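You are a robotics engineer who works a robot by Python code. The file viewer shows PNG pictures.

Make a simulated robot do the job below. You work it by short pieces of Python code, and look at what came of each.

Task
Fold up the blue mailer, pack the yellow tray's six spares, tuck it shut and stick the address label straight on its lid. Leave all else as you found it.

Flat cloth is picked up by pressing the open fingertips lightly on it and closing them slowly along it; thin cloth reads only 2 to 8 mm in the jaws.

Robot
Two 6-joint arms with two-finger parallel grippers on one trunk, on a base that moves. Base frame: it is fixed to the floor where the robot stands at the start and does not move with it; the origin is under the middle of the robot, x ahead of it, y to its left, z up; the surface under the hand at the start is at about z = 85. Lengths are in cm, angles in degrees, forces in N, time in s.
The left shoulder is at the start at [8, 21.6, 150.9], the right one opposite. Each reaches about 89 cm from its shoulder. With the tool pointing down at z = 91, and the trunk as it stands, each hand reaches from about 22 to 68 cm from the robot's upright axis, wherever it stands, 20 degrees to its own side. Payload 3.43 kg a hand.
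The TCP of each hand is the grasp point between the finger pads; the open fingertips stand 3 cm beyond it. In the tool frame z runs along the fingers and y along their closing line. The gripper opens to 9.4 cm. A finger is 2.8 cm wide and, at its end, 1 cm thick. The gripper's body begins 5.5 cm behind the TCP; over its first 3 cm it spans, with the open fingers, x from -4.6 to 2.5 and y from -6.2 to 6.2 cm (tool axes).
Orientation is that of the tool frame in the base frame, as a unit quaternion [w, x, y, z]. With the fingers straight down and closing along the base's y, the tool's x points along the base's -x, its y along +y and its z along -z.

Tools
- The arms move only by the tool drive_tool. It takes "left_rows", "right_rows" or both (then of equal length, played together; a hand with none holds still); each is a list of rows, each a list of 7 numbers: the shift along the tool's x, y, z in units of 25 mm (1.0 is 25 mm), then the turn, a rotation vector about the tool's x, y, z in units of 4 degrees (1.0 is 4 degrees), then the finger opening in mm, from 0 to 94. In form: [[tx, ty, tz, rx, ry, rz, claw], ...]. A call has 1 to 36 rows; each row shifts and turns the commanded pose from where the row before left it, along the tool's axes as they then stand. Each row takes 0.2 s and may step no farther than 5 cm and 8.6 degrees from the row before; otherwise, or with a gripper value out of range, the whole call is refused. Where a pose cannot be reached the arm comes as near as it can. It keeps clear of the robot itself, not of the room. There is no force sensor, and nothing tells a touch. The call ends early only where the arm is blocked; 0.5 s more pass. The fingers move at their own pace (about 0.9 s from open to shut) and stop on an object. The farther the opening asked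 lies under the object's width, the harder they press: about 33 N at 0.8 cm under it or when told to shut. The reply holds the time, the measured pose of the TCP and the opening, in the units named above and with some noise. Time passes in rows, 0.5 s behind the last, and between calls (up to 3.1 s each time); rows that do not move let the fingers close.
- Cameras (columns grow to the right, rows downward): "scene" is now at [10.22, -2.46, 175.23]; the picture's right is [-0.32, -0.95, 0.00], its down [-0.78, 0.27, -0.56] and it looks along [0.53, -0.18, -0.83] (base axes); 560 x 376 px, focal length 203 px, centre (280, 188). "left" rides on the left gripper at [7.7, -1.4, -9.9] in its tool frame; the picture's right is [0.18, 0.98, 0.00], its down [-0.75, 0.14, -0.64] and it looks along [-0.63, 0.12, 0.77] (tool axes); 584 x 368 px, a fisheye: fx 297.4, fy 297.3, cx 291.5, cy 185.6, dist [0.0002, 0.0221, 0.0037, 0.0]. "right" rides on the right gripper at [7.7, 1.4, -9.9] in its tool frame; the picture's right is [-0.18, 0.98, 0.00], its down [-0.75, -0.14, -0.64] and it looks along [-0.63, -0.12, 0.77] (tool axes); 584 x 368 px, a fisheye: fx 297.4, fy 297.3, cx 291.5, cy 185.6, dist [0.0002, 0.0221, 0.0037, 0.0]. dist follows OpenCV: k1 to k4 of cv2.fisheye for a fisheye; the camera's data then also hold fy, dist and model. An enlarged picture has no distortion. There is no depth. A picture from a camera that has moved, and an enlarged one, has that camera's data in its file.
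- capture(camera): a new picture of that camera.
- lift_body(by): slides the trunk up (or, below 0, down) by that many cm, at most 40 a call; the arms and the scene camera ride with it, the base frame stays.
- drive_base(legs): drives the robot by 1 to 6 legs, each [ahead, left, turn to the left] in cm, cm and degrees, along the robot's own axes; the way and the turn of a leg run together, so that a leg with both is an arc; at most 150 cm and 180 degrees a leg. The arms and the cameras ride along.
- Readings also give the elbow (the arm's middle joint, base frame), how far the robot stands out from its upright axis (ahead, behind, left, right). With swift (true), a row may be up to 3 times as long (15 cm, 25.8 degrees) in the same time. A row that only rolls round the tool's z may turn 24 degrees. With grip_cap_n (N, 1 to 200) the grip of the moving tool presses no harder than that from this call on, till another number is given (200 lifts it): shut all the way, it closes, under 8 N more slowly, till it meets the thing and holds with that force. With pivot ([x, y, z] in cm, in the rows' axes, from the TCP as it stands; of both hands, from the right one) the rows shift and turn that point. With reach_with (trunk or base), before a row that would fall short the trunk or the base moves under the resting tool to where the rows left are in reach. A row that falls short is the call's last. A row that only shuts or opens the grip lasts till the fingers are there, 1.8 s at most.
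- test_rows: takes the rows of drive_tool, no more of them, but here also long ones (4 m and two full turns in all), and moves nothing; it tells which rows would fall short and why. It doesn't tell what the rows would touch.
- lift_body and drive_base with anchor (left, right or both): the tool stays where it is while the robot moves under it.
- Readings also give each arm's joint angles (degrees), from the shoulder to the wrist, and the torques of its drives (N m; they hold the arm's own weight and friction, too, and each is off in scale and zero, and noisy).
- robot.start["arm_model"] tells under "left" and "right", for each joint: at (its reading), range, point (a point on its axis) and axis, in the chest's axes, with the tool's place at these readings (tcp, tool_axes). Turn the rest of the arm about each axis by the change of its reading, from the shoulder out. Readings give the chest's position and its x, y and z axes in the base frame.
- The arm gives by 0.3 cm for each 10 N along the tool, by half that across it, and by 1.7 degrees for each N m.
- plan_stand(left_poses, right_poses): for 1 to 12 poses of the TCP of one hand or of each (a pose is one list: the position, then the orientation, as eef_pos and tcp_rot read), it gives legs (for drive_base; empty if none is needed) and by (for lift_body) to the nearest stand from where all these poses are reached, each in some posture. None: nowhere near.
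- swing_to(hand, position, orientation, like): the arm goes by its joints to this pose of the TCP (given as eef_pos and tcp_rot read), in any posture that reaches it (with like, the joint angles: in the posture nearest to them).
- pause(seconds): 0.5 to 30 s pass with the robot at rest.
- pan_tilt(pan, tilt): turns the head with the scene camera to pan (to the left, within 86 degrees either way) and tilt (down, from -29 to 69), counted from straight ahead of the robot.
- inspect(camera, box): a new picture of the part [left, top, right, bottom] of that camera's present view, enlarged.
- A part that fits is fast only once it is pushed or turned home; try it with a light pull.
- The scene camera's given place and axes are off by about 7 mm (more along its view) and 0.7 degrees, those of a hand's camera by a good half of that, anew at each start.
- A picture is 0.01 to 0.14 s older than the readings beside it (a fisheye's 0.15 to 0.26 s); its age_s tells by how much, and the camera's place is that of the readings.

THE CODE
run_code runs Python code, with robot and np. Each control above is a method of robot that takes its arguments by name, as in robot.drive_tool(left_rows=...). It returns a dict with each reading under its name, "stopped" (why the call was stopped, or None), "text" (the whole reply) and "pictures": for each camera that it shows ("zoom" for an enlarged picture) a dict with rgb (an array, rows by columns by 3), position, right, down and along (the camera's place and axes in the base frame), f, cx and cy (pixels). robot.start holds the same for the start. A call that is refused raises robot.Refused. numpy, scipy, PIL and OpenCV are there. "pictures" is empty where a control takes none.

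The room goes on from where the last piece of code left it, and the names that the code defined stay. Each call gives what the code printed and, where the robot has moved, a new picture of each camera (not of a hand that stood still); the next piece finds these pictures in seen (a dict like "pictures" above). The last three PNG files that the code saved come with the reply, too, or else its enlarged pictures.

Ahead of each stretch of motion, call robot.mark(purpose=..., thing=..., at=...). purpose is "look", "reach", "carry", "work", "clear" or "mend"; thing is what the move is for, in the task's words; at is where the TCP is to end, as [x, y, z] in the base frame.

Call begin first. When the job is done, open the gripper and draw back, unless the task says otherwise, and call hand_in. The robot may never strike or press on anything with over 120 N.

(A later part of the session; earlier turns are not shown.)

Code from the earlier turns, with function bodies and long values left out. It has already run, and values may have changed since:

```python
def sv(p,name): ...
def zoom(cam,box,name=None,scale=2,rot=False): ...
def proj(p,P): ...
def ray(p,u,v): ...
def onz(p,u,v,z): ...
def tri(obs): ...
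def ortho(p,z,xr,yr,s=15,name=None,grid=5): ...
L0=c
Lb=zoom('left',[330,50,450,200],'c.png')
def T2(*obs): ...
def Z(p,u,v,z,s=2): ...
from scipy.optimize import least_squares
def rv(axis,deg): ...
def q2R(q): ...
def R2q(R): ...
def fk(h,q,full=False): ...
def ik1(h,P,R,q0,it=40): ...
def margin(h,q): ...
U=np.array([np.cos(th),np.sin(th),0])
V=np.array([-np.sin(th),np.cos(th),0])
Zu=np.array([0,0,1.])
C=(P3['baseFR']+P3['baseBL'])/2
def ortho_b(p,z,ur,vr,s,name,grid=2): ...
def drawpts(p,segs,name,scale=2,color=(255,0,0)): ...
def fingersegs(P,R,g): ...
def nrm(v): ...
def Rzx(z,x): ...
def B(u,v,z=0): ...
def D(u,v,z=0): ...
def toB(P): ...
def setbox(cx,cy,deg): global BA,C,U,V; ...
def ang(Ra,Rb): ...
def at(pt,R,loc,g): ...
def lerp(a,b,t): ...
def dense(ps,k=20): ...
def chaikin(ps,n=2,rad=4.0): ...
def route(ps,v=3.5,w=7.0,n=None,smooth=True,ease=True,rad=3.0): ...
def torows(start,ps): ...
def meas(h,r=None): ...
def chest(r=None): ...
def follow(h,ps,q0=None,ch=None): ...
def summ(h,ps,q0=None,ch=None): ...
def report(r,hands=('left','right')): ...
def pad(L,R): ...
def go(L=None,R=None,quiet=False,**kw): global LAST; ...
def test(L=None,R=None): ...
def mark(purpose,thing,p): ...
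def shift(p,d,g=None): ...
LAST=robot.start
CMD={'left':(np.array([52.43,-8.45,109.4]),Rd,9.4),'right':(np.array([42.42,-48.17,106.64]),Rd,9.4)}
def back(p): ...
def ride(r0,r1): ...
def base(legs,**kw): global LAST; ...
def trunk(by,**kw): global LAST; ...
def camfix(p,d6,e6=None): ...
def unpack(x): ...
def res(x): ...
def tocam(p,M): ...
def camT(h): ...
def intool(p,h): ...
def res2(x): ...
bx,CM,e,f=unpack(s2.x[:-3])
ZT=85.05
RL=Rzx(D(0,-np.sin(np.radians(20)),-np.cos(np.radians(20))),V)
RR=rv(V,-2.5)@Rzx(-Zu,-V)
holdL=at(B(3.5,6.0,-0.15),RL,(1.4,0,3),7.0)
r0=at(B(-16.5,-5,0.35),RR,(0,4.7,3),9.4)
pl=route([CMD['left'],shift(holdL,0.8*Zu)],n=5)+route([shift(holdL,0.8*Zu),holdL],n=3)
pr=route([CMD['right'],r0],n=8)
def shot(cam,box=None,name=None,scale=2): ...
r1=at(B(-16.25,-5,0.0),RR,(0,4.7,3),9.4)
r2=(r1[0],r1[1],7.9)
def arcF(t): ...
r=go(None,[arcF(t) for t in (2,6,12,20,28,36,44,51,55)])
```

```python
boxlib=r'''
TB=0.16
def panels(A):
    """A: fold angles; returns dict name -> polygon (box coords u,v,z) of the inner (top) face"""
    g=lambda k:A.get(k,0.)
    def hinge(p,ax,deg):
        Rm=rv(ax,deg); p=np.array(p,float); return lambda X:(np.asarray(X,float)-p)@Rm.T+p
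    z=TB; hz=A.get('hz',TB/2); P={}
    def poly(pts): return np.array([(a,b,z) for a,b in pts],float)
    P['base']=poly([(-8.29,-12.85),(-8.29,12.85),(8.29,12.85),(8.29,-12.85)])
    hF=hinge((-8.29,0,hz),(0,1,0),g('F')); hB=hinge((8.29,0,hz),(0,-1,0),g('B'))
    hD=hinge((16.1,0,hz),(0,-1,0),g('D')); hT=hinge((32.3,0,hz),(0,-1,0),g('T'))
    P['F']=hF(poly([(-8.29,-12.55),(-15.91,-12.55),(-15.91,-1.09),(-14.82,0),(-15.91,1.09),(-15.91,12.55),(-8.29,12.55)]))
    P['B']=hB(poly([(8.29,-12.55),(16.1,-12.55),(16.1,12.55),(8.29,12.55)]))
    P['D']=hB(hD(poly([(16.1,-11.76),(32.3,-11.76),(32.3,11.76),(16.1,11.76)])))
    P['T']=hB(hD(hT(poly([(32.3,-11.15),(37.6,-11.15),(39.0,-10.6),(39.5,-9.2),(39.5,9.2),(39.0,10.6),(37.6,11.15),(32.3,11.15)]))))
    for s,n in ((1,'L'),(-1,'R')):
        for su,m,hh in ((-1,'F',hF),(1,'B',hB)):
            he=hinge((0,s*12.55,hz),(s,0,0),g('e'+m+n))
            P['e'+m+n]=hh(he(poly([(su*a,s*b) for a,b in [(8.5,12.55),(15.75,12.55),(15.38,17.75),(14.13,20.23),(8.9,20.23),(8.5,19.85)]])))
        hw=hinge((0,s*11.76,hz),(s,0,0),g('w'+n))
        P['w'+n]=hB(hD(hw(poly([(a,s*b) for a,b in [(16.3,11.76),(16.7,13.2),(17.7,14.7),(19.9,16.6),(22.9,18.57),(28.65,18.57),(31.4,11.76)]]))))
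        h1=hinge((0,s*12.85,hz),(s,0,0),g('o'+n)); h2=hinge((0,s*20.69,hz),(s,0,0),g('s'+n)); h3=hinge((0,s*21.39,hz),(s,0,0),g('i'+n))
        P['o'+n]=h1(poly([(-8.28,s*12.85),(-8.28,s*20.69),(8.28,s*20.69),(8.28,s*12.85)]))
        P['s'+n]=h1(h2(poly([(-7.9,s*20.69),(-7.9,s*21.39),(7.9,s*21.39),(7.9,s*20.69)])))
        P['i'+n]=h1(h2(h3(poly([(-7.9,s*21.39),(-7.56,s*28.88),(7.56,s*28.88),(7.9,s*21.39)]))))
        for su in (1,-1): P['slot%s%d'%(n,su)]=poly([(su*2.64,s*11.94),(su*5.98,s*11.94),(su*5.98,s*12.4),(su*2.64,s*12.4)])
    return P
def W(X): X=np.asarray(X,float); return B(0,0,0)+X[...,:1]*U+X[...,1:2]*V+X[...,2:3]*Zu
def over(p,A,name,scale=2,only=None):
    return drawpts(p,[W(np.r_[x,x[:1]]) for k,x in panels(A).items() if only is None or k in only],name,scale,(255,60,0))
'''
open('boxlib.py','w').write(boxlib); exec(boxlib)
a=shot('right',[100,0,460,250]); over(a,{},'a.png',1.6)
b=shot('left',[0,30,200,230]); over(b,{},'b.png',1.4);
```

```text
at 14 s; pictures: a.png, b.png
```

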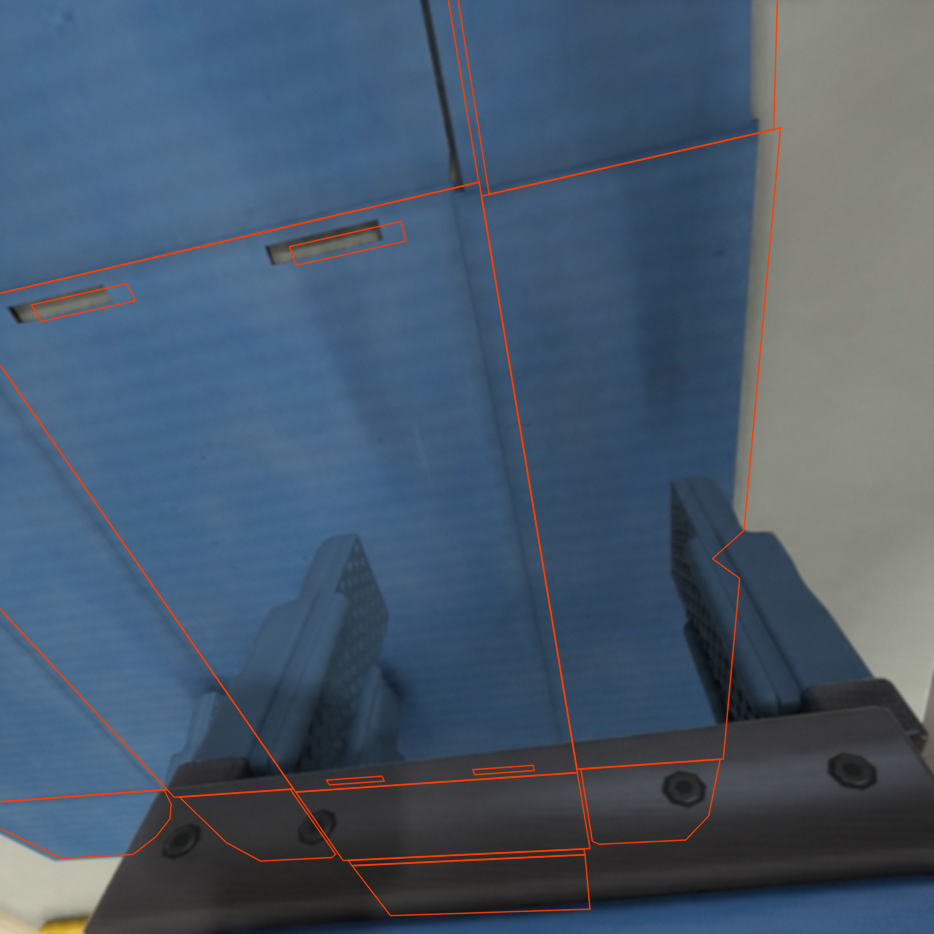

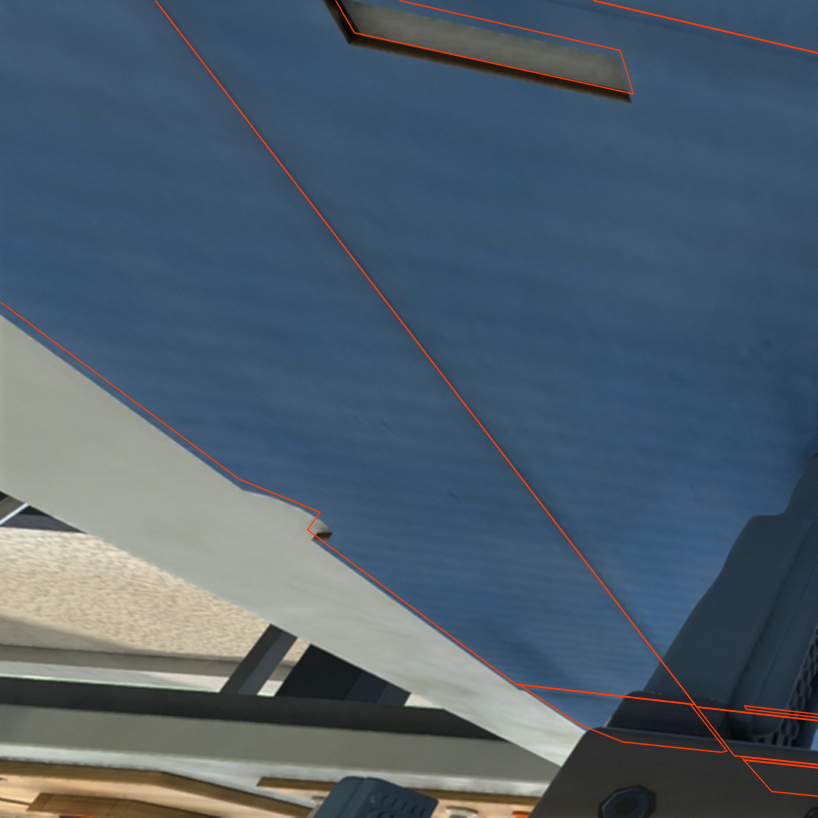

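```python
fitlib=r'''
def fit(obs,A,free,pose=True,apply=True,sig=(.08,.15)):
    """obs: list of (pic,scale,[(panel,corner,u,v),...])"""
    n=len(free); c0=np.array([C[0],C[1],BA])
    def rs(x):
        a=dict(A); a.update(zip(free,x[3:3+n])); P=panels(a); c=c0+x[:3]; t=np.radians(c[2]); u=np.array([np.cos(t),np.sin(t),0]); v=np.array([-np.sin(t),np.cos(t),0]); o=[]
        for j,(p,sc,ob) in enumerate(obs):
            e=x[3+n+6*j:9+n+6*j]; q=camfix(p,e)
            X=np.array([P[k][i] for k,i,_,_ in ob]); Xw=np.array([c[0],c[1],ZT])+X[:,:1]*u+X[:,1:2]*v+X[:,2:]*Zu
            sg=(0.5,0.5) if p['position'][2]>150 else sig
            o+=list(((proj(q,Xw)*sc-np.array([b[2:] for b in ob]))/2.5).ravel())+list(e[:3]/sg[0])+list(e[3:]/sg[1])
        return np.array(o+list(x[:3]/(10 if pose else 0.01)))
    s=least_squares(rs,np.r_[0,0,0,[A.get(k,0.) for k in free],np.zeros(6*len(obs))],loss='soft_l1')
    sd=np.sqrt(np.diag(np.linalg.pinv(s.jac.T@s.jac))); c=c0+s.x[:3]
    print('pose',c,'moved',s.x[:3],'+-',sd[:3],{k:(round(float(v),1),round(float(e),1)) for k,v,e in zip(free,s.x[3:],sd[3:])},'maxres %.1f'%np.abs(s.fun).max())
    if apply: setbox(*c); A.update({k:float(v) for k,v in zip(free,s.x[3:])})
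    return s
'''
open('fitlib.py','w').write(fitlib); exec(fitlib)
A={}
s=fit([(a,1.6,[('slotR-1',0,273,265),('slotR-1',1,383,239),('slotR-1',2,378,220),('slotR-1',3,265,246),('slotR1',1,17,323),('slotR1',2,8,306),('F',1,758,119)]),(b,1.4,[('slotL-1',1,348,44),('slotL-1',0,631,102),('F',4,242,490),('F',2,312,543)])],A,['F'])
print(s.x[4:]); report(LAST)
c=shot('left',[35,130,95,190],'c.png',1.3)
```

```text
pose [ 61.12 -15.27 -17.34] moved [ 0.22 -0.12  0.68] +- [0.13 0.11 0.19] {'F': (0.8, 0.8)} maxres 2.3
[ 0.12 -0.04  0.08  0.    0.35  0.04  0.1  -0.07  0.1  -0.    0.12  0.04]
left B [3.59 5.7  3.6 ] dev [ 0.27 -0.02  0.45] rot 0.1 open 6.98 tq [-2.77 12.54  5.02 -0.06  0.05  0.05]
right B [-8.77 -4.9   9.4 ] dev [-0.03 -0.05 -0.04] rot 0.4 open 7.87 tq [ 0.03  9.45  7.66 -0.09  0.11 -0.01]
at 14 s; pictures: c.png
```

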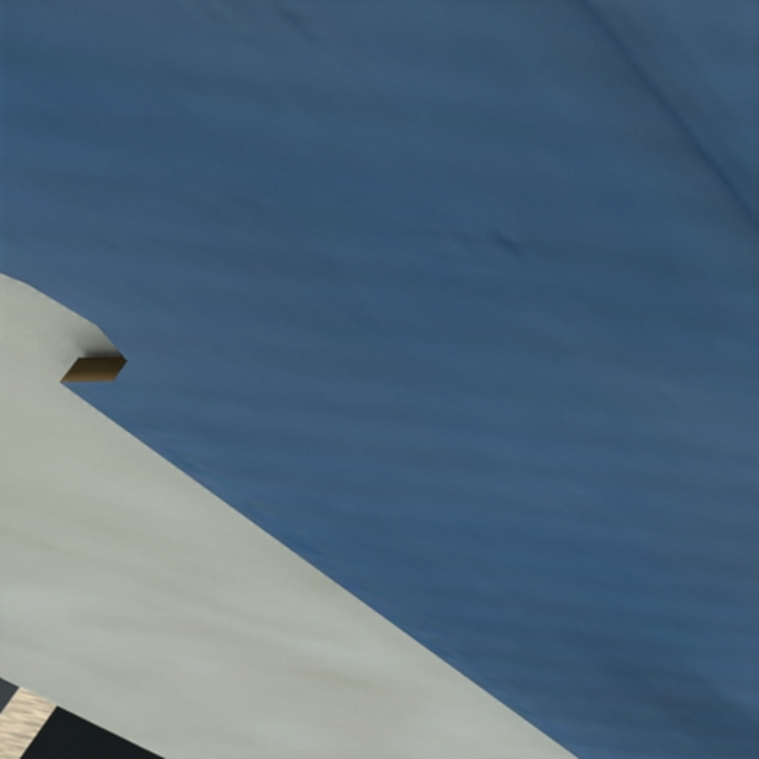

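```python
setbox(61.15,-15.25,-17.1)
RR=rv(V,-2.0)@Rzx(-Zu,-V)
def tipF(u,z,g,R=None,v=-3.6): return at(B(u,v,z),RR if R is None else R,(0,g/2,3),g)
h2=shift(CMD['left'],-0.45*Zu)
ra=tipF(-16.4,1.0,9.0); rb=tipF(-16.3,-0.1,9.0)
pr=route([CMD['right'],ra],n=5)+[lerp(ra,rb,.7),rb]
mark('mend','blue mailer, front wall',rb[0])
r=go(route([CMD['left'],h2],n=4),pr)
a=shot('right',[300,40,460,200]); over(a,{},'a.png',1.2);
```

```text
left B [3.6  5.66 3.59] dev [ 0.27 -0.02  0.89] rot 0.1 open 6.98 tq [-2.56  8.8   1.97 -0.68  0.16  0.06]
right B [-12.2   -3.71   3.25] dev [-0.29 -0.11  0.19] rot 0.4 open 8.86 tq [ 0.42  7.98  7.69 -0.27  0.75  0.1 ]
at 16 s; pictures: scene, right, a.png
```

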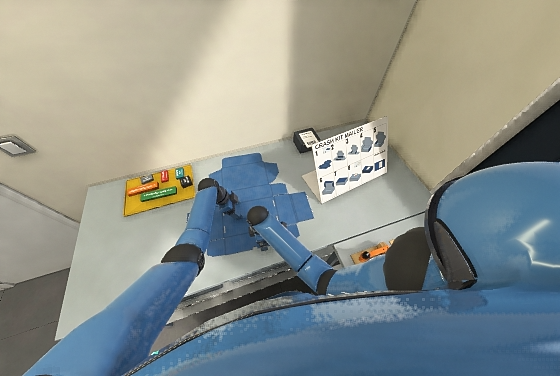

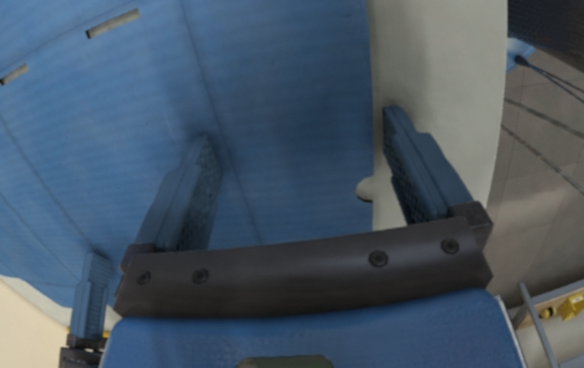

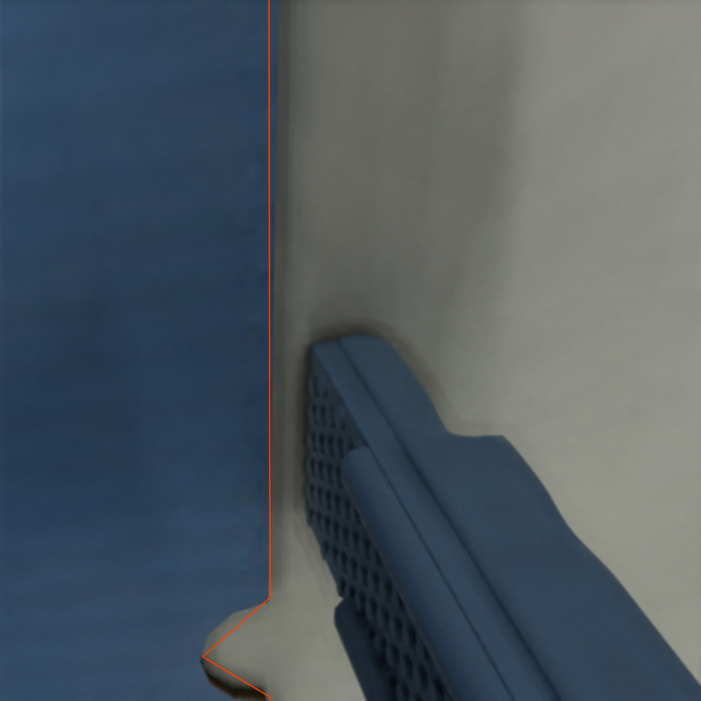

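```python
def arcF(t,rad=7.05,g=9.0): 
    t=np.radians(t); return tipF(-8.29-rad*np.cos(t),7.62*np.sin(t)*(1-(1-rad/7.62)*min(1,t/0.9))-0.03,g)
pr=[tipF(-15.8,-0.08,9.0),tipF(-15.35,-0.06,9.0),tipF(-15.33,-0.05,9.0)]+[arcF(t) for t in (3,10,20,30,40)]
mark('work','blue mailer, front wall',pr[-1][0])
r=go(None,pr,grip_cap_n=200); report(r,['left'])
```

```text
right B [-9.29 -3.64  7.75] dev [ 0.01 -0.04  0.01] rot 0.3 open 9.03 tq [ 0.35 10.17  7.78 -0.03  0.26 -0.01]
left B [3.77 5.62 3.5 ] dev [ 0.45 -0.06  0.8 ] rot 0.3 open 6.95 tq [-3.65  8.53  1.17 -0.36  0.1  -0.09]
at 19 s; pictures: scene, right
```

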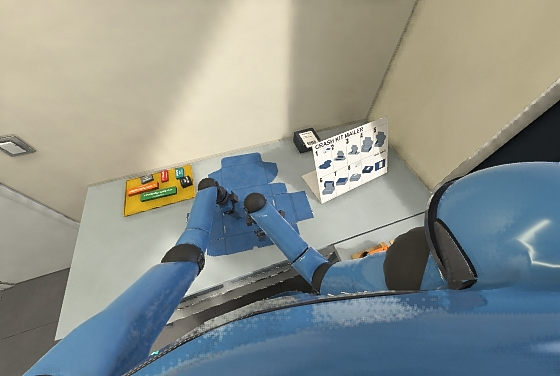

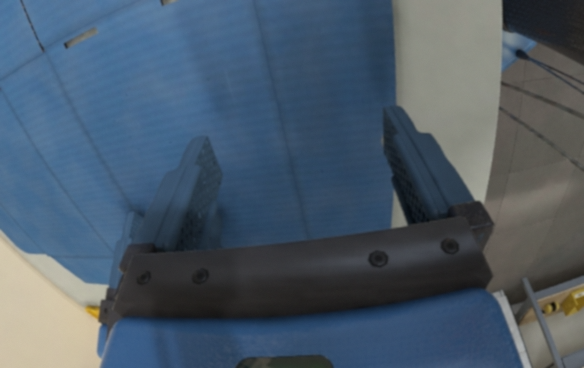

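```python
a=shot('right',[100,0,460,250]); over(a,{},'a.png',1.6)
b=shot('left',[0,30,200,230]); over(b,{},'b.png',1.4);
c=shot('scene',[200,190,320,270]); over(c,{},'c.png',2);
```

```text
at 19 s; pictures: a.png, b.png, c.png
```

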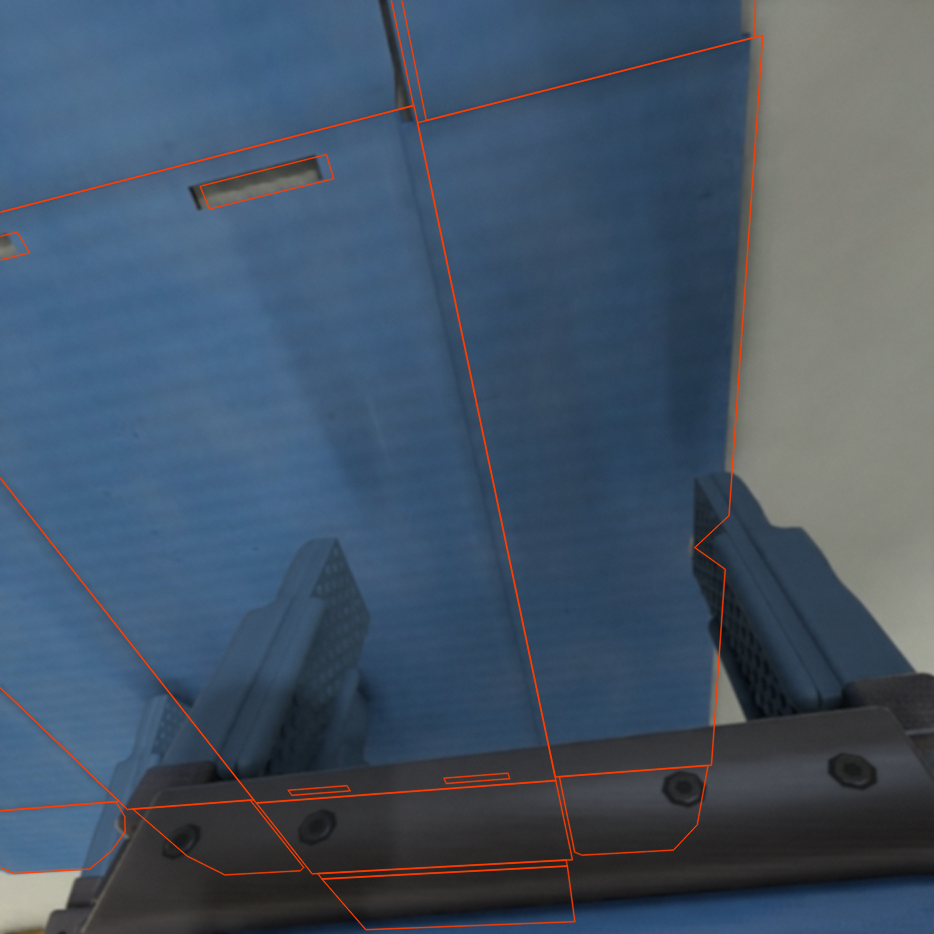

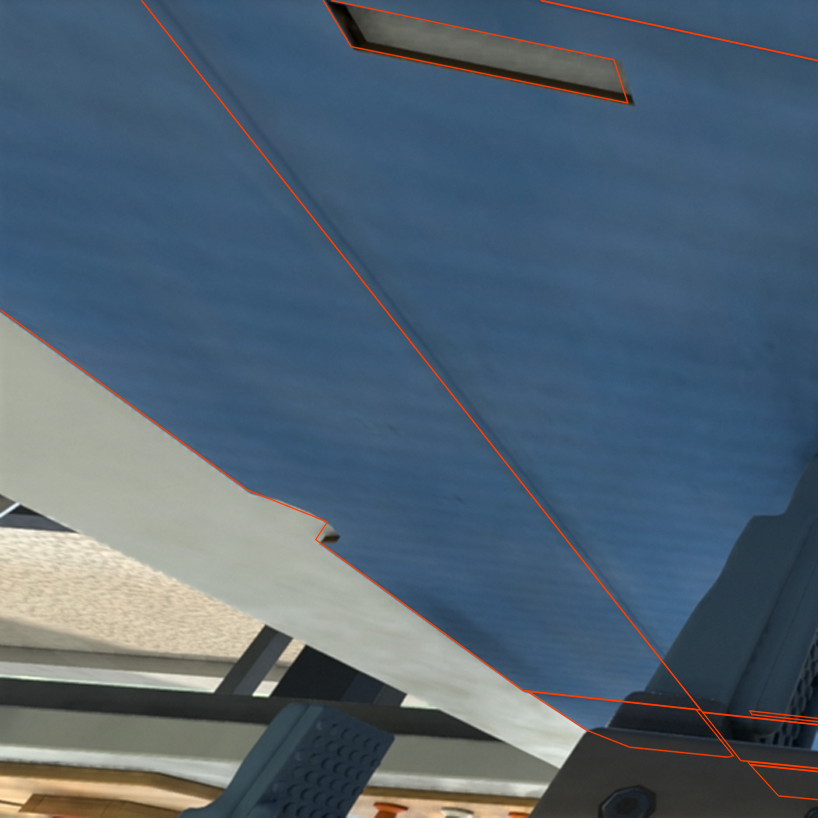

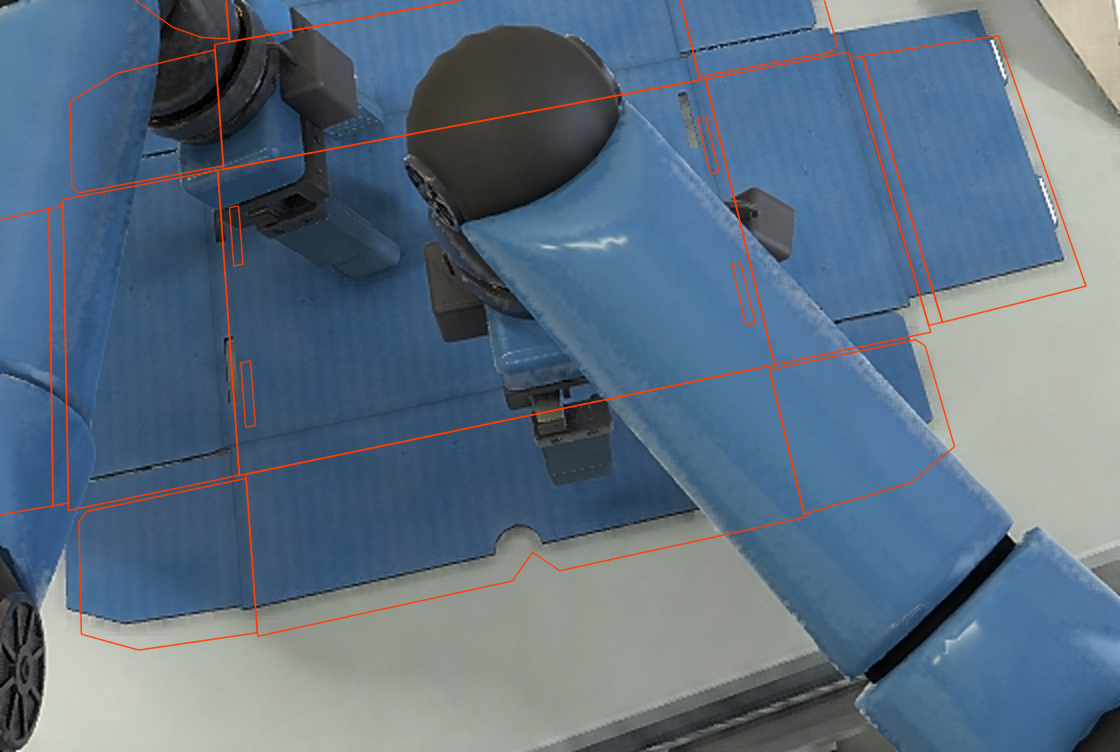

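```python
setbox(61.28,-15.3,-16.9)
p=camfix(robot.capture(camera='right')['pictures']['right'],CM['right'])
im=p['rgb'].astype(float).sum(2); E=[]
for v in range(60,190,12):
    g=np.diff(im[v,480:520]); i=np.argmin(g); E.append(onz(p,480+i+1,v+.5,ZT))
E=np.array(E); L0c=camfix(Lb,CM['left']); 
p0=camfix(robot.start['pictures']['left'],CM['left'])
print(E[:,:2]); e1=onz(camfix(L0,CM['left']),778/2,1,ZT); e2=onz(camfix(L0,CM['left']),1168/2,251/2,ZT); print(e1,e2)
k=np.polyfit(np.r_[E[:,1],e1[1],e2[1]],np.r_[E[:,0],e1[0],e2[0]],1); print(k,np.degrees(np.arctan(k[0])))
TA=-10.7; Nn=np.array([np.cos(np.radians(TA)),np.sin(np.radians(TA)),0]); Tt=np.cross(Zu,Nn); NE=float(np.mean(E@Nn)); print(NE,e1@Nn,e2@Nn,C@Nn,C@Tt,chest()[0]@Nn,chest()[0]@Tt)
```

```text
[[ 36.96 -13.65]
 [ 37.17 -12.79]
 [ 37.29 -11.86]
 [ 37.49 -10.93]
 [ 37.67  -9.95]
 [ 37.94  -8.96]
 [ 38.12  -7.88]
 [ 38.28  -6.74]
 [ 38.54  -5.57]
 [ 38.79  -4.32]
 [ 39.03  -2.98]]
[ 37.02 -12.07  85.05] [41.01  7.66 85.05]
[ 0.19 39.59] 10.934461592649978
38.888629527829735 38.618388254590606 38.87864896718868 63.055211387592074 -3.656325596289143 9.08556659258994 -0.09476123476214242
at 19 s; pictures: none, as the robot has not moved
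```

```python
collib=r'''
from matplotlib.path import Path as MPath
'''
collib=r'''
def hboxes(h,g):
    s=-1 if h=='left' else 1; o={}
    for n,sg in (('f+',1),('f-',-1)):
        o[n]=((0,sg*(g/2+.5),1.65),(1.4,.5,1.35)); o[n+'u']=((0,sg*(g/2+.75),-2.6),(1.5,.75,2.9))
    o['rail']=((0,0,-7),(2.5,max(5.2,g/2+1.5),1.5)); o['body']=((0,0,-10.5),(2.5,4.8,2)); o['dark']=((-3.3,0,-9),(1.3,2.8,3.3))
    o['cam']=((8.6,s*1.55,-11),(2.1,2.1,2.3)); o['stalk']=((5.5,s*1,-13.5),(3,1,1.5)); o['wrist']=((0,0,-19),(4.6,4.6,6.5))
    return o
def cloud(poly,sp=0.4):
    n=len(poly); pts=[np.linspace(poly[i],poly[(i+1)%n],int(np.linalg.norm(poly[i]-poly[(i+1)%n])/sp)+2) for i in range(n)]
    e=np.concatenate(pts); c=poly.mean(0)
    return np.concatenate([c+(e[::(1 if t==1 else 2)]-c)*t for t in np.linspace(1,0.05,10)])
def hcorn(h,p):
    S=np.array([[a,b,c] for a in(-1,1) for b in(-1,1) for c in(-1,1)])
    return {k:p[0]+(np.array(c)+S*np.array(e))@p[1].T for k,(c,e) in hboxes(h,p[2]).items()}
def sdist(h,p,X):
    Y=(X-p[0])@p[1]; o={}
    for k,(c,e) in hboxes(h,p[2]).items():
        q=np.abs(Y-c)-e; o[k]=float((np.linalg.norm(np.maximum(q,0),axis=1)+np.minimum(q.max(1),0)).min())
    return o
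def clear(h,p,A,skip=(),thr=1.0,extra={}):
    out=[]; cl={k:W(cloud(x)) for k,x in panels(A).items() if not k.startswith('slot')}; cl.update(extra)
    for k,X in cl.items():
        if k in skip: continue
        d=sdist(h,p,X); j=min(d,key=d.get)
        if d[j]<thr: out.append('%s/%s %.2f'%(k,j,d[j]))
    zz={k:(x[x@Nn>NE-0.3][:,2].min()-ZT if (x@Nn>NE-0.3).any() else 9) for k,x in hcorn(h,p).items()}; j=min(zz,key=zz.get)
    if zz[j]<thr: out.append('table/%s %.2f'%(j,zz[j]))
    return out
def handgap(pl,pr):
    G=np.array([[a,b,c] for a in np.linspace(-1,1,4) for b in np.linspace(-1,1,4) for c in np.linspace(-1,1,4)])
    X=np.concatenate([pr[0]+(np.array(c)+G*np.array(e))@pr[1].T for c,e in hboxes('right',pr[2]).values()])
    return min(sdist('left',pl,X).values())
def pitchR(hd,deg,cam):
    """fingers point along the level direction hd, pitched down by deg"""
    t=np.radians(deg); return Rzx(nrm(hd)*np.cos(t)-Zu*np.sin(t),cam)
'''
open('collib.py','w').write(collib); exec(collib)
TA=-10.8; Nn=np.array([np.cos(np.radians(TA)),np.sin(np.radians(TA)),0]); Tt=np.cross(Zu,Nn); NE=38.85
old=(C[0],C[1],BA); C0=C.copy()
cn=52.05*Nn+0*Tt; dR=rv(Zu,TA-BA)
lp=shift(CMD['left'],0.4*Zu); ldrag=(np.r_[cn[:2],ZT]+dR@(lp[0]-C0),dR@lp[1],lp[2])
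setbox(cn[0],cn[1],TA)
def frontpose(th,v=-6,g=6.0):
    ph=min(max(th,45),85); R=pitchR(U,ph,-V); t=np.radians(th); d=D(-np.cos(t),0,np.sin(t)); nrm_=D(-np.sin(t),0,-np.cos(t))
    H=B(-8.29,v,0.08)
    return at(H+7.62*d+0.08*nrm_,R,(0,g/2,1.0),g) if th<=45 else at(H+5.62*d+0.08*nrm_,R,(0,g/2,3),g)
fp=[frontpose(t,g=np.interp(t,[0,45,90],[6,6,3.5])) for t in range(0,125,8)]
pre=shift(frontpose(0),D(-2.3,0,0)); pre2=shift(pre,D(0,0,4))
pr=route([CMD['right'],pre2,pre],n=14)+fp
summ('right',pr); pl=route([CMD['left'],lp,ldrag],n=14); summ('left',pl); test(pl,pr)
print([round(handgap(a,b),1) for a,b in zip(*pad(pl,pr))])
for t,p in zip(range(0,125,8),fp): print(t,clear('right',p,{'F':t}))
print(np.round(follow('right',pr)[14]['wrist']@np.array([Nn,Tt,Zu]).T),np.round(follow('right',pr)[14]['elbow']@np.array([Nn,Tt,Zu]).T))
setbox(*old)
```

```text
right 30 rows err 0.01 margin 16@25 dq 12 elbowz 111 wristz 102 minJ6 66 q@ [-31.  -8. 111.  -3. -99. -60.] qend [-28.  -4. 106.  -2. -97. -62.]
left 14 rows err 0.00 margin 30@13 dq 4 elbowz 111 wristz 107 minJ6 75 q@ [-13.   6.  83.  20. -85. -79.] qend [-13.   6.  83.  20. -85. -79.]
right hand would fall short: row 11, 12, 13, 14 (row 11: the arm would meet the robot's body; short by 1.3 cm and 3.0 degrees; another posture of the arm reaches the last pose; with reach_with the robot looks for a place from which the rows are in reach)
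[7.1, 7.7, 8.2, 8.8, 9.5, 10.2, 10.9, 11.6, 12.3, 13.0, 13.7, 14.1, 13.6, 13.4, 11.8, 11.8, 11.8, 11.8, 11.8, 11.5, 10.9, 10.5, 10.1, 9.6, 8.6, 8.0, 7.5, 7.0, 6.6, 6.2]
0 ['F/f+ 0.11']
8 ['F/f+ 0.13']
16 ['F/f+ 0.14']
24 ['F/f+ 0.15']
32 ['F/f+ 0.16']
40 ['F/f+ 0.16']
48 ['F/f+ 0.16']
56 ['F/f+ 0.16']
64 ['F/f+ 0.16']
72 ['F/f+ 0.16']
80 ['F/f+ 0.16']
88 ['F/f+ 0.16']
96 ['F/f+ 0.16']
104 ['F/f+ 0.16']
112 ['F/f+ 0.16']
120 ['F/f+ 0.16']
[ 23.  -6. 102.] [ 12. -34. 113.]
at 19 s; pictures: scene
```

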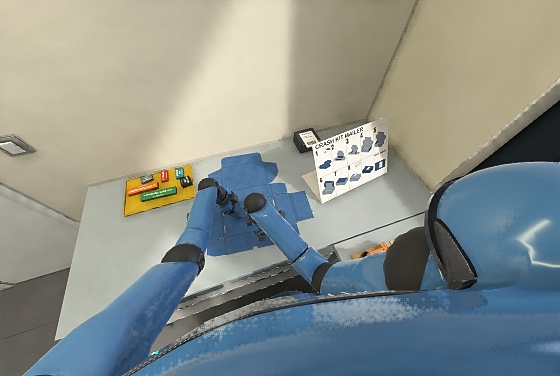

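```python
setbox(cn[0],cn[1],TA)
def frontpose(th,v=-8,g=6.0,p0=47):
    ph=min(max(th,p0),85); R=pitchR(U,ph,-V); t=np.radians(th); d=D(-np.cos(t),0,np.sin(t)); nrm_=D(-np.sin(t),0,-np.cos(t))
    H=B(-8.29,v,0.08)
    return at(H+7.62*d+0.08*nrm_,R,(0,g/2,1.0),g) if th<=p0 else at(H+5.62*d+0.08*nrm_,R,(0,g/2,3),g)
w0=shift(frontpose(0),D(0,0,-0.3))
pr=route([CMD['right'],shift(w0,D(0.3,0,4.5)),w0],n=9)
pl=[lerp(CMD['left'],lp,.5),lp]+route([lp,ldrag],n=12)
summ('right',pr);summ('left',pl)
tt=robot.test_rows(left_rows=torows(CMD['left'],pad(pl,pr)[0]),right_rows=torows(CMD['right'],pad(pl,pr)[1])); print(tt['text'])
print([clear('right',p,{},skip=list(panels({})),thr=1.2) for p in pr]); print(min((hcorn('right',w0)['f+']@Nn)),max((hcorn('right',w0)['f+']@Nn)))
setbox(*old)
if 'every row' in tt['text']:
    mark('carry','blue mailer',ldrag[0]); r=go(pl,pr); setbox(cn[0],cn[1],TA)
    a=shot('right',[100,0,460,250]); over(a,{},'a.png',1.4)
    b=shot('left',[0,0,400,230]); over(b,{},'b.png',1.4);
```

```text
right 9 rows err 0.01 margin 18@0 dq 14 elbowz 111 wristz 103 minJ6 62 q@ [-25.   2.  98.  -2. -97. -60.] qend [-64. -30. 106. -44. -62.  -9.]
left 14 rows err 0.01 margin 30@13 dq 5 elbowz 111 wristz 107 minJ6 75 q@ [-13.   6.  83.  20. -85. -79.] qend [-13.   6.  83.  20. -85. -79.]
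right hand would fall short: row 8, 9 (row 8: the arm would meet the robot's body; short by 1.0 cm and 1.0 degrees; no clear posture reaches the last pose from here; it does with the base 7.1 cm ahead and 7.1 to the left; it does with the tool turned by [-6.0, 12.0, -7.0] degrees about the base axes; with reach_with the robot looks for a place from which the rows are in reach)
[[], [], [], [], [], [], [], [], []]
34.93124744633708 37.503996720125
at 19 s; pictures: scene
```

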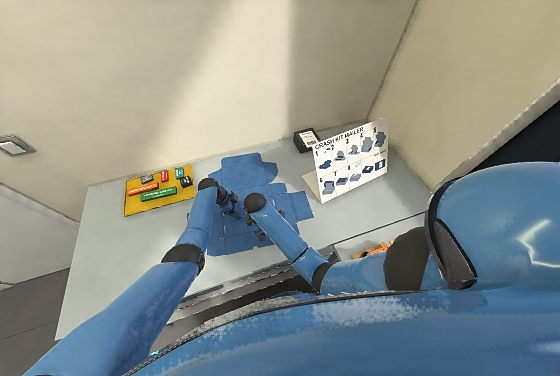

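```python
setbox(cn[0],cn[1],TA)
for v in (-3.5,-5,-6.5):
  for p0 in (46,50,54):
    w0=shift(frontpose(0,v,6,p0),D(0,0,-0.3)); pr=route([CMD['right'],shift(w0,D(0.3,0,4.5)),w0],n=9)+[frontpose(t,v,6,p0) for t in (8,16,24,32,40,48,56)]
    print(v,p0,robot.test_rows(right_rows=torows(CMD['right'],pr))['text'][:130])
setbox(*old)
```

```text
-3.5 46 right hand would fall short: row 7, 8, 9 (row 7: the arm would meet the robot's body; short by 0.9 cm and 2.0 degrees; another pos
-3.5 50 right hand would fall short: row 7, 8, 9 (row 7: the arm would meet the robot's body; short by 0.3 cm and 1.0 degrees; another pos
-3.5 54 right hand would fall short: row 8, 9 (row 8: the arm would meet the robot's body; short by 1.2 cm and 1.0 degrees; another postur
-5 46 right hand would fall short: row 7, 8, 9 (row 7: the arm would meet the robot's body; short by 0.5 cm and 1.0 degrees; another pos
-5 50 right hand would fall short: row 8, 9 (row 8: the arm would meet the robot's body; short by 2.0 cm and 2.0 degrees; another postur
-5 54 every row is in reach
-6.5 46 right hand would fall short: row 8, 9 (row 8: the arm would meet the robot's body; short by 2.5 cm and 3.0 degrees; another postur
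-6.5 50 right hand would fall short: row 8 (row 8: the arm would meet the robot's body; short by 0.8 cm and 1.0 degrees; another posture o
-6.5 54 every row is in reach
at 19 s; pictures: scene
```

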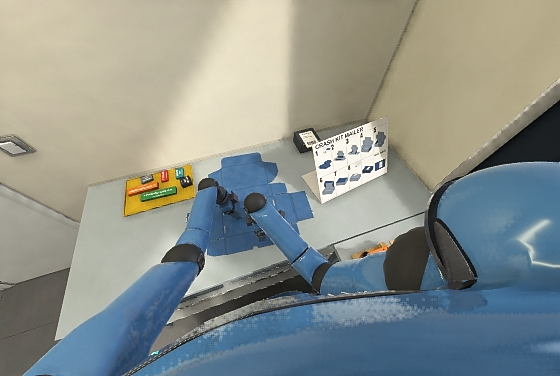

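```python
setbox(cn[0],cn[1],TA)
fpose=lambda t,g=6.0:frontpose(t,-6.5,g,54)
w0=shift(fpose(0),D(0,0,-0.4)); pr=route([CMD['right'],shift(w0,D(0.3,0,4.5)),w0],n=9)
tt=robot.test_rows(left_rows=torows(CMD['left'],pad(pl,pr)[0]),right_rows=torows(CMD['right'],pad(pl,pr)[1])); print(tt['text'])
if 'every row' in tt['text']:
    mark('carry','blue mailer',ldrag[0]); r=go(pl,pr)
    a=shot('right',[100,0,460,250]); over(a,{},'a.png',1.4)
    b=shot('left',[0,0,400,230]); over(b,{},'b.png',1.4);
```

```text
every row is in reach
left B [3.63 5.43 3.6 ] dev [ 0.43 -0.24  0.5 ] rot 0.3 open 6.94 tq [-2.58  4.29  3.4  -0.29 -0.88  0.11]
right B [-13.93  -6.71   2.01] dev [ 0.14 -0.21 -0.16] rot 0.3 open 5.98 tq [ 0.   -0.02  7.86 -0.7   0.27  0.07]
at 23 s; pictures: scene, right, left, a.png, b.png
```

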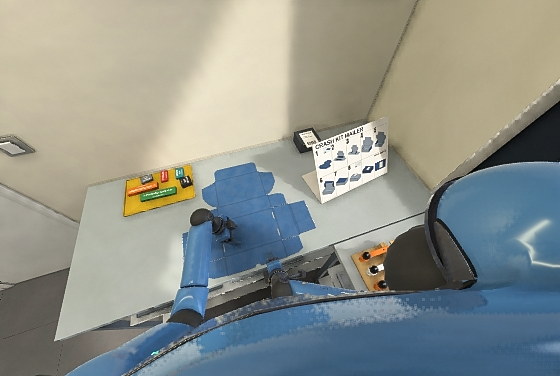

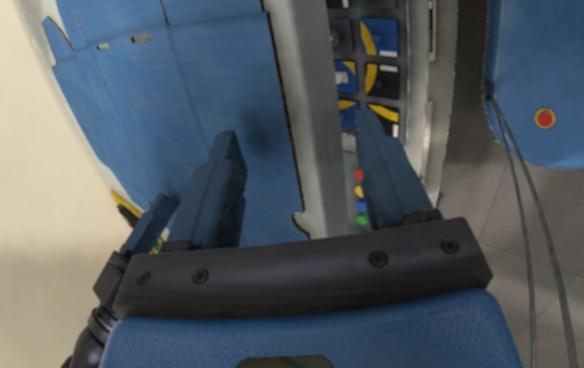

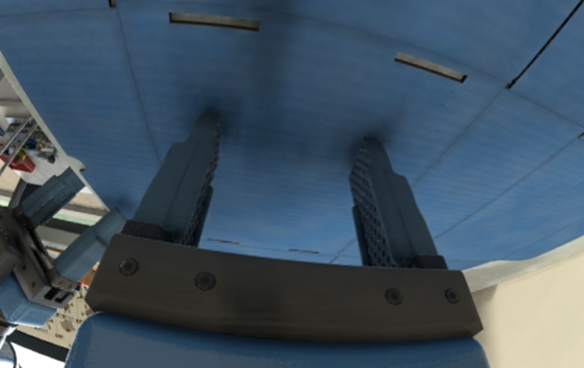

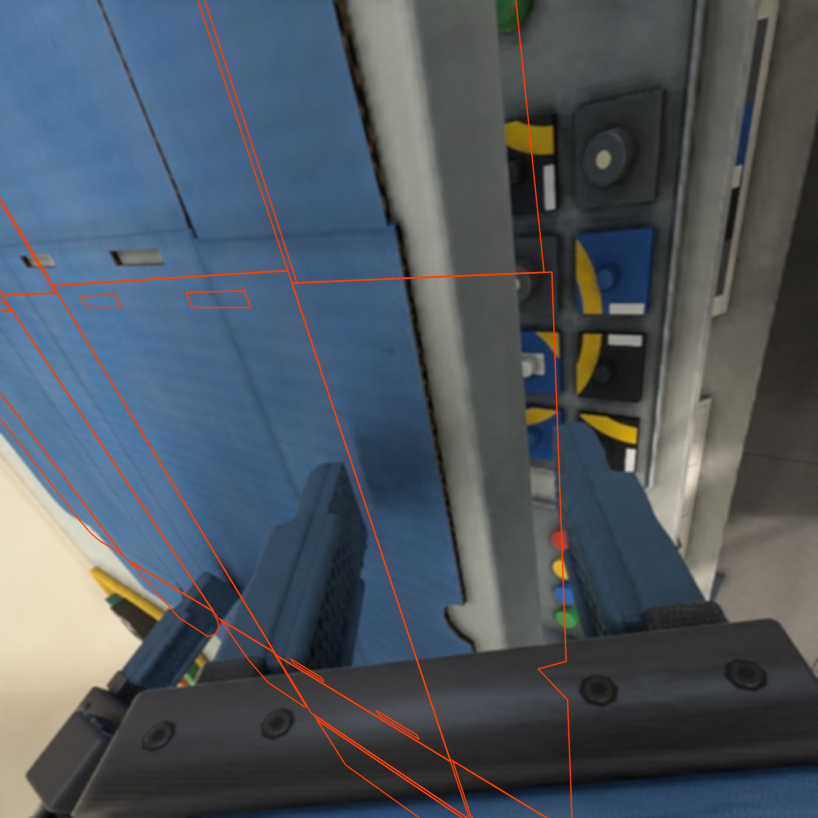

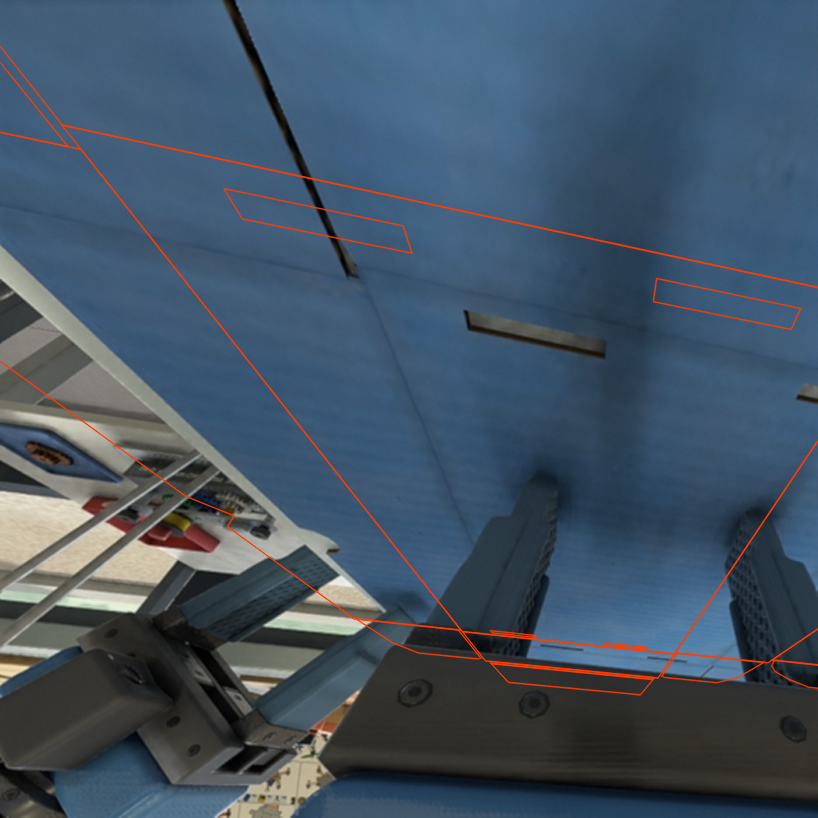

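```python
A={}
s=fit([(a,1.4,[('slotR-1',0,116,265),('slotR-1',1,164,264),('slotR-1',3,110,251),('slotR1',1,26,267),('F',1,388,224),('F',0,196,238),('F',2,447,605)]),(b,1.4,[('slotL-1',1,468,332),('slotL-1',0,604,359),('slotL-1',2,463,310),('F',6,347,277),('F',2,331,553)])],A,[])
print(C@Nn,C@Tt,B(-15.91,-6.5)@Nn); report(LAST)
```

```text
pose [ 54.7  -11.95 -12.29] moved [ 3.57 -2.19 -1.49] +- [0.1  0.09 0.23] {} maxres 5.4
55.97117144384744 -1.4840997297577716 39.89768846455998
left B [-0.47  6.9   3.6 ] dev [ 0.43 -0.23  0.5 ] rot 0.3 open 6.94 tq [-2.58  4.29  3.4  -0.29 -0.88  0.11]
right B [-17.71  -5.68   2.01] dev [ 0.15 -0.2  -0.16] rot 0.3 open 5.98 tq [ 0.   -0.02  7.86 -0.7   0.27  0.07]
at 23 s; pictures: none, as the robot has not moved
```

```python
RLv=Rzx(-Zu,V)
l0=shift(CMD['left'],1.0*Zu); l1=at(B(3.5,8,0.8),RLv,(0,0,3),7.0); l2=at(B(3.5,8,-0.2),RLv,(0,0,3),7.0)
dR=rv(Zu,TA-BA); l3=(np.r_[cn[:2],ZT]+dR@(l2[0]-C)-0.2*Nn,dR@l2[1],7.0)
pl=route([CMD['left'],l0,l1,l2],n=8,rad=.6)+route([l2,l3],n=6); summ('left',pl)
mark('carry','blue mailer',l3[0]); r=go(pl,None)
setbox(cn[0],cn[1],TA)
a=shot('right',[100,0,460,250]); over(a,{},'a.png',1.4)
b=shot('left',[0,0,400,230]); over(b,{},'b.png',1.4);
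```

```text
left 14 rows err 0.01 margin 24@13 dq 3 elbowz 111 wristz 108 minJ6 87 q@ [-20.   8.  83.   0. -91. -70.] qend [-20.   8.  83.   0. -91. -70.]
left B [-0.5   9.39  3.24] dev [ 0.36 -0.07  0.44] rot 0.1 open 6.92 tq [-2.68  4.61  3.34  0.08 -0.66  0.14]
at 26 s; pictures: scene, left, a.png, b.png
```

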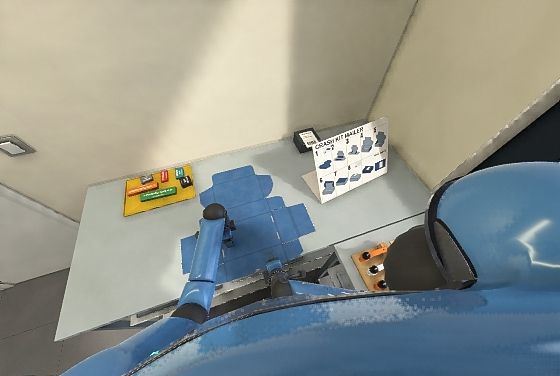

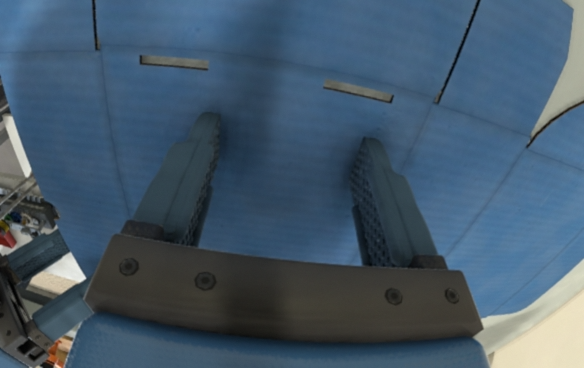

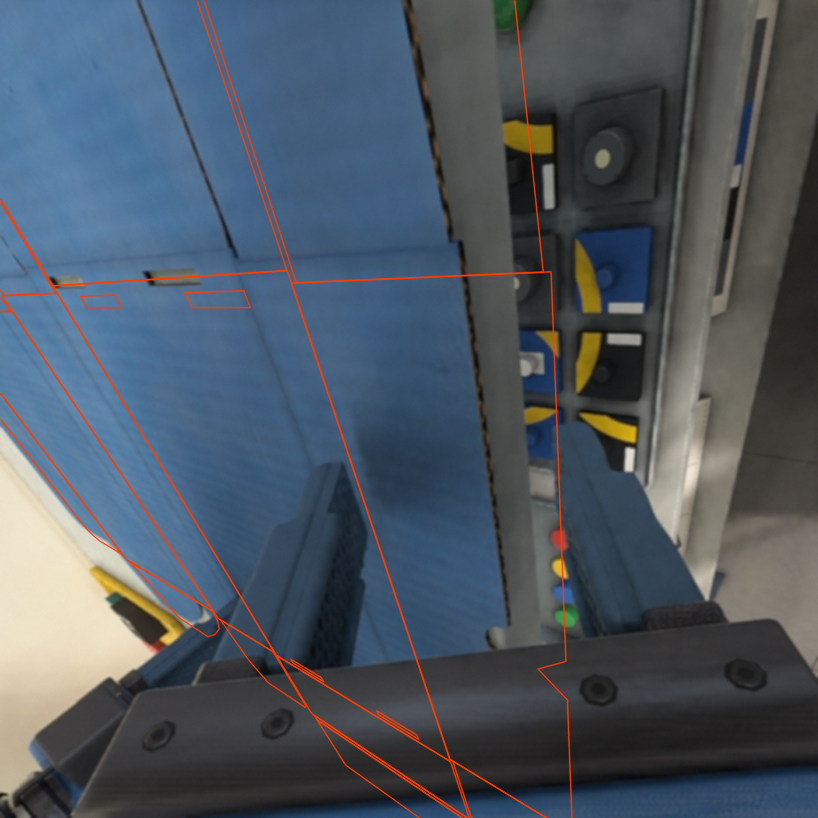

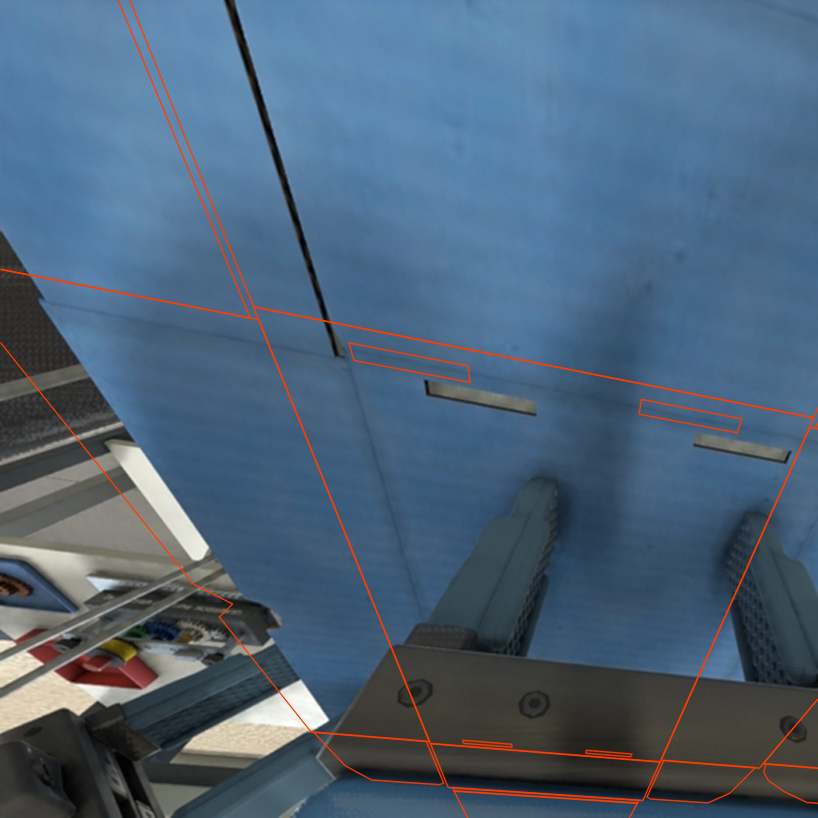

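```python
s=fit([(a,1.4,[('slotR-1',0,149,284),('slotR-1',1,201,283),('slotR-1',3,143,269),('F',1,452,241),('F',0,237,257),('F',2,486,628)]),(b,1.4,[('slotL-1',1,428,395),('slotL-1',0,536,416),('slotL-1',2,424,379),('slotL1',0,693,445),('slotL1',1,785,463),('F',6,337,357),('F',5,39,299)])],A,[])
need=B(-15.91,-6.5)@Nn-36.3; print(C@Nn,C@Tt,need)
l4=shift(CMD['left'],-Nn*need*2.0)
mark('carry','blue mailer',l4[0]); r=go(route([CMD['left'],l4],n=6),None)
setbox(*(C-need*Nn)[:2],BA)
a=shot('right',[100,0,460,250]); over(a,{},'a.png',1.4)
b=shot('left',[0,0,400,230]); over(b,{},'b.png',1.4);
```

```text
pose [ 52.99 -10.8  -11.1 ] moved [ 1.86 -1.05 -0.3 ] +- [0.12 0.08 0.2 ] {} maxres 8.2
54.078034189647205 -0.6808846294320106 1.8347126284633362
left B [-2.03  8.68  3.33] dev [0.41 0.01 0.53] rot 0.1 open 6.92 tq [-3.14  3.86  3.17  0.48 -0.58  0.2 ]
at 28 s; pictures: scene, left, a.png, b.png
```

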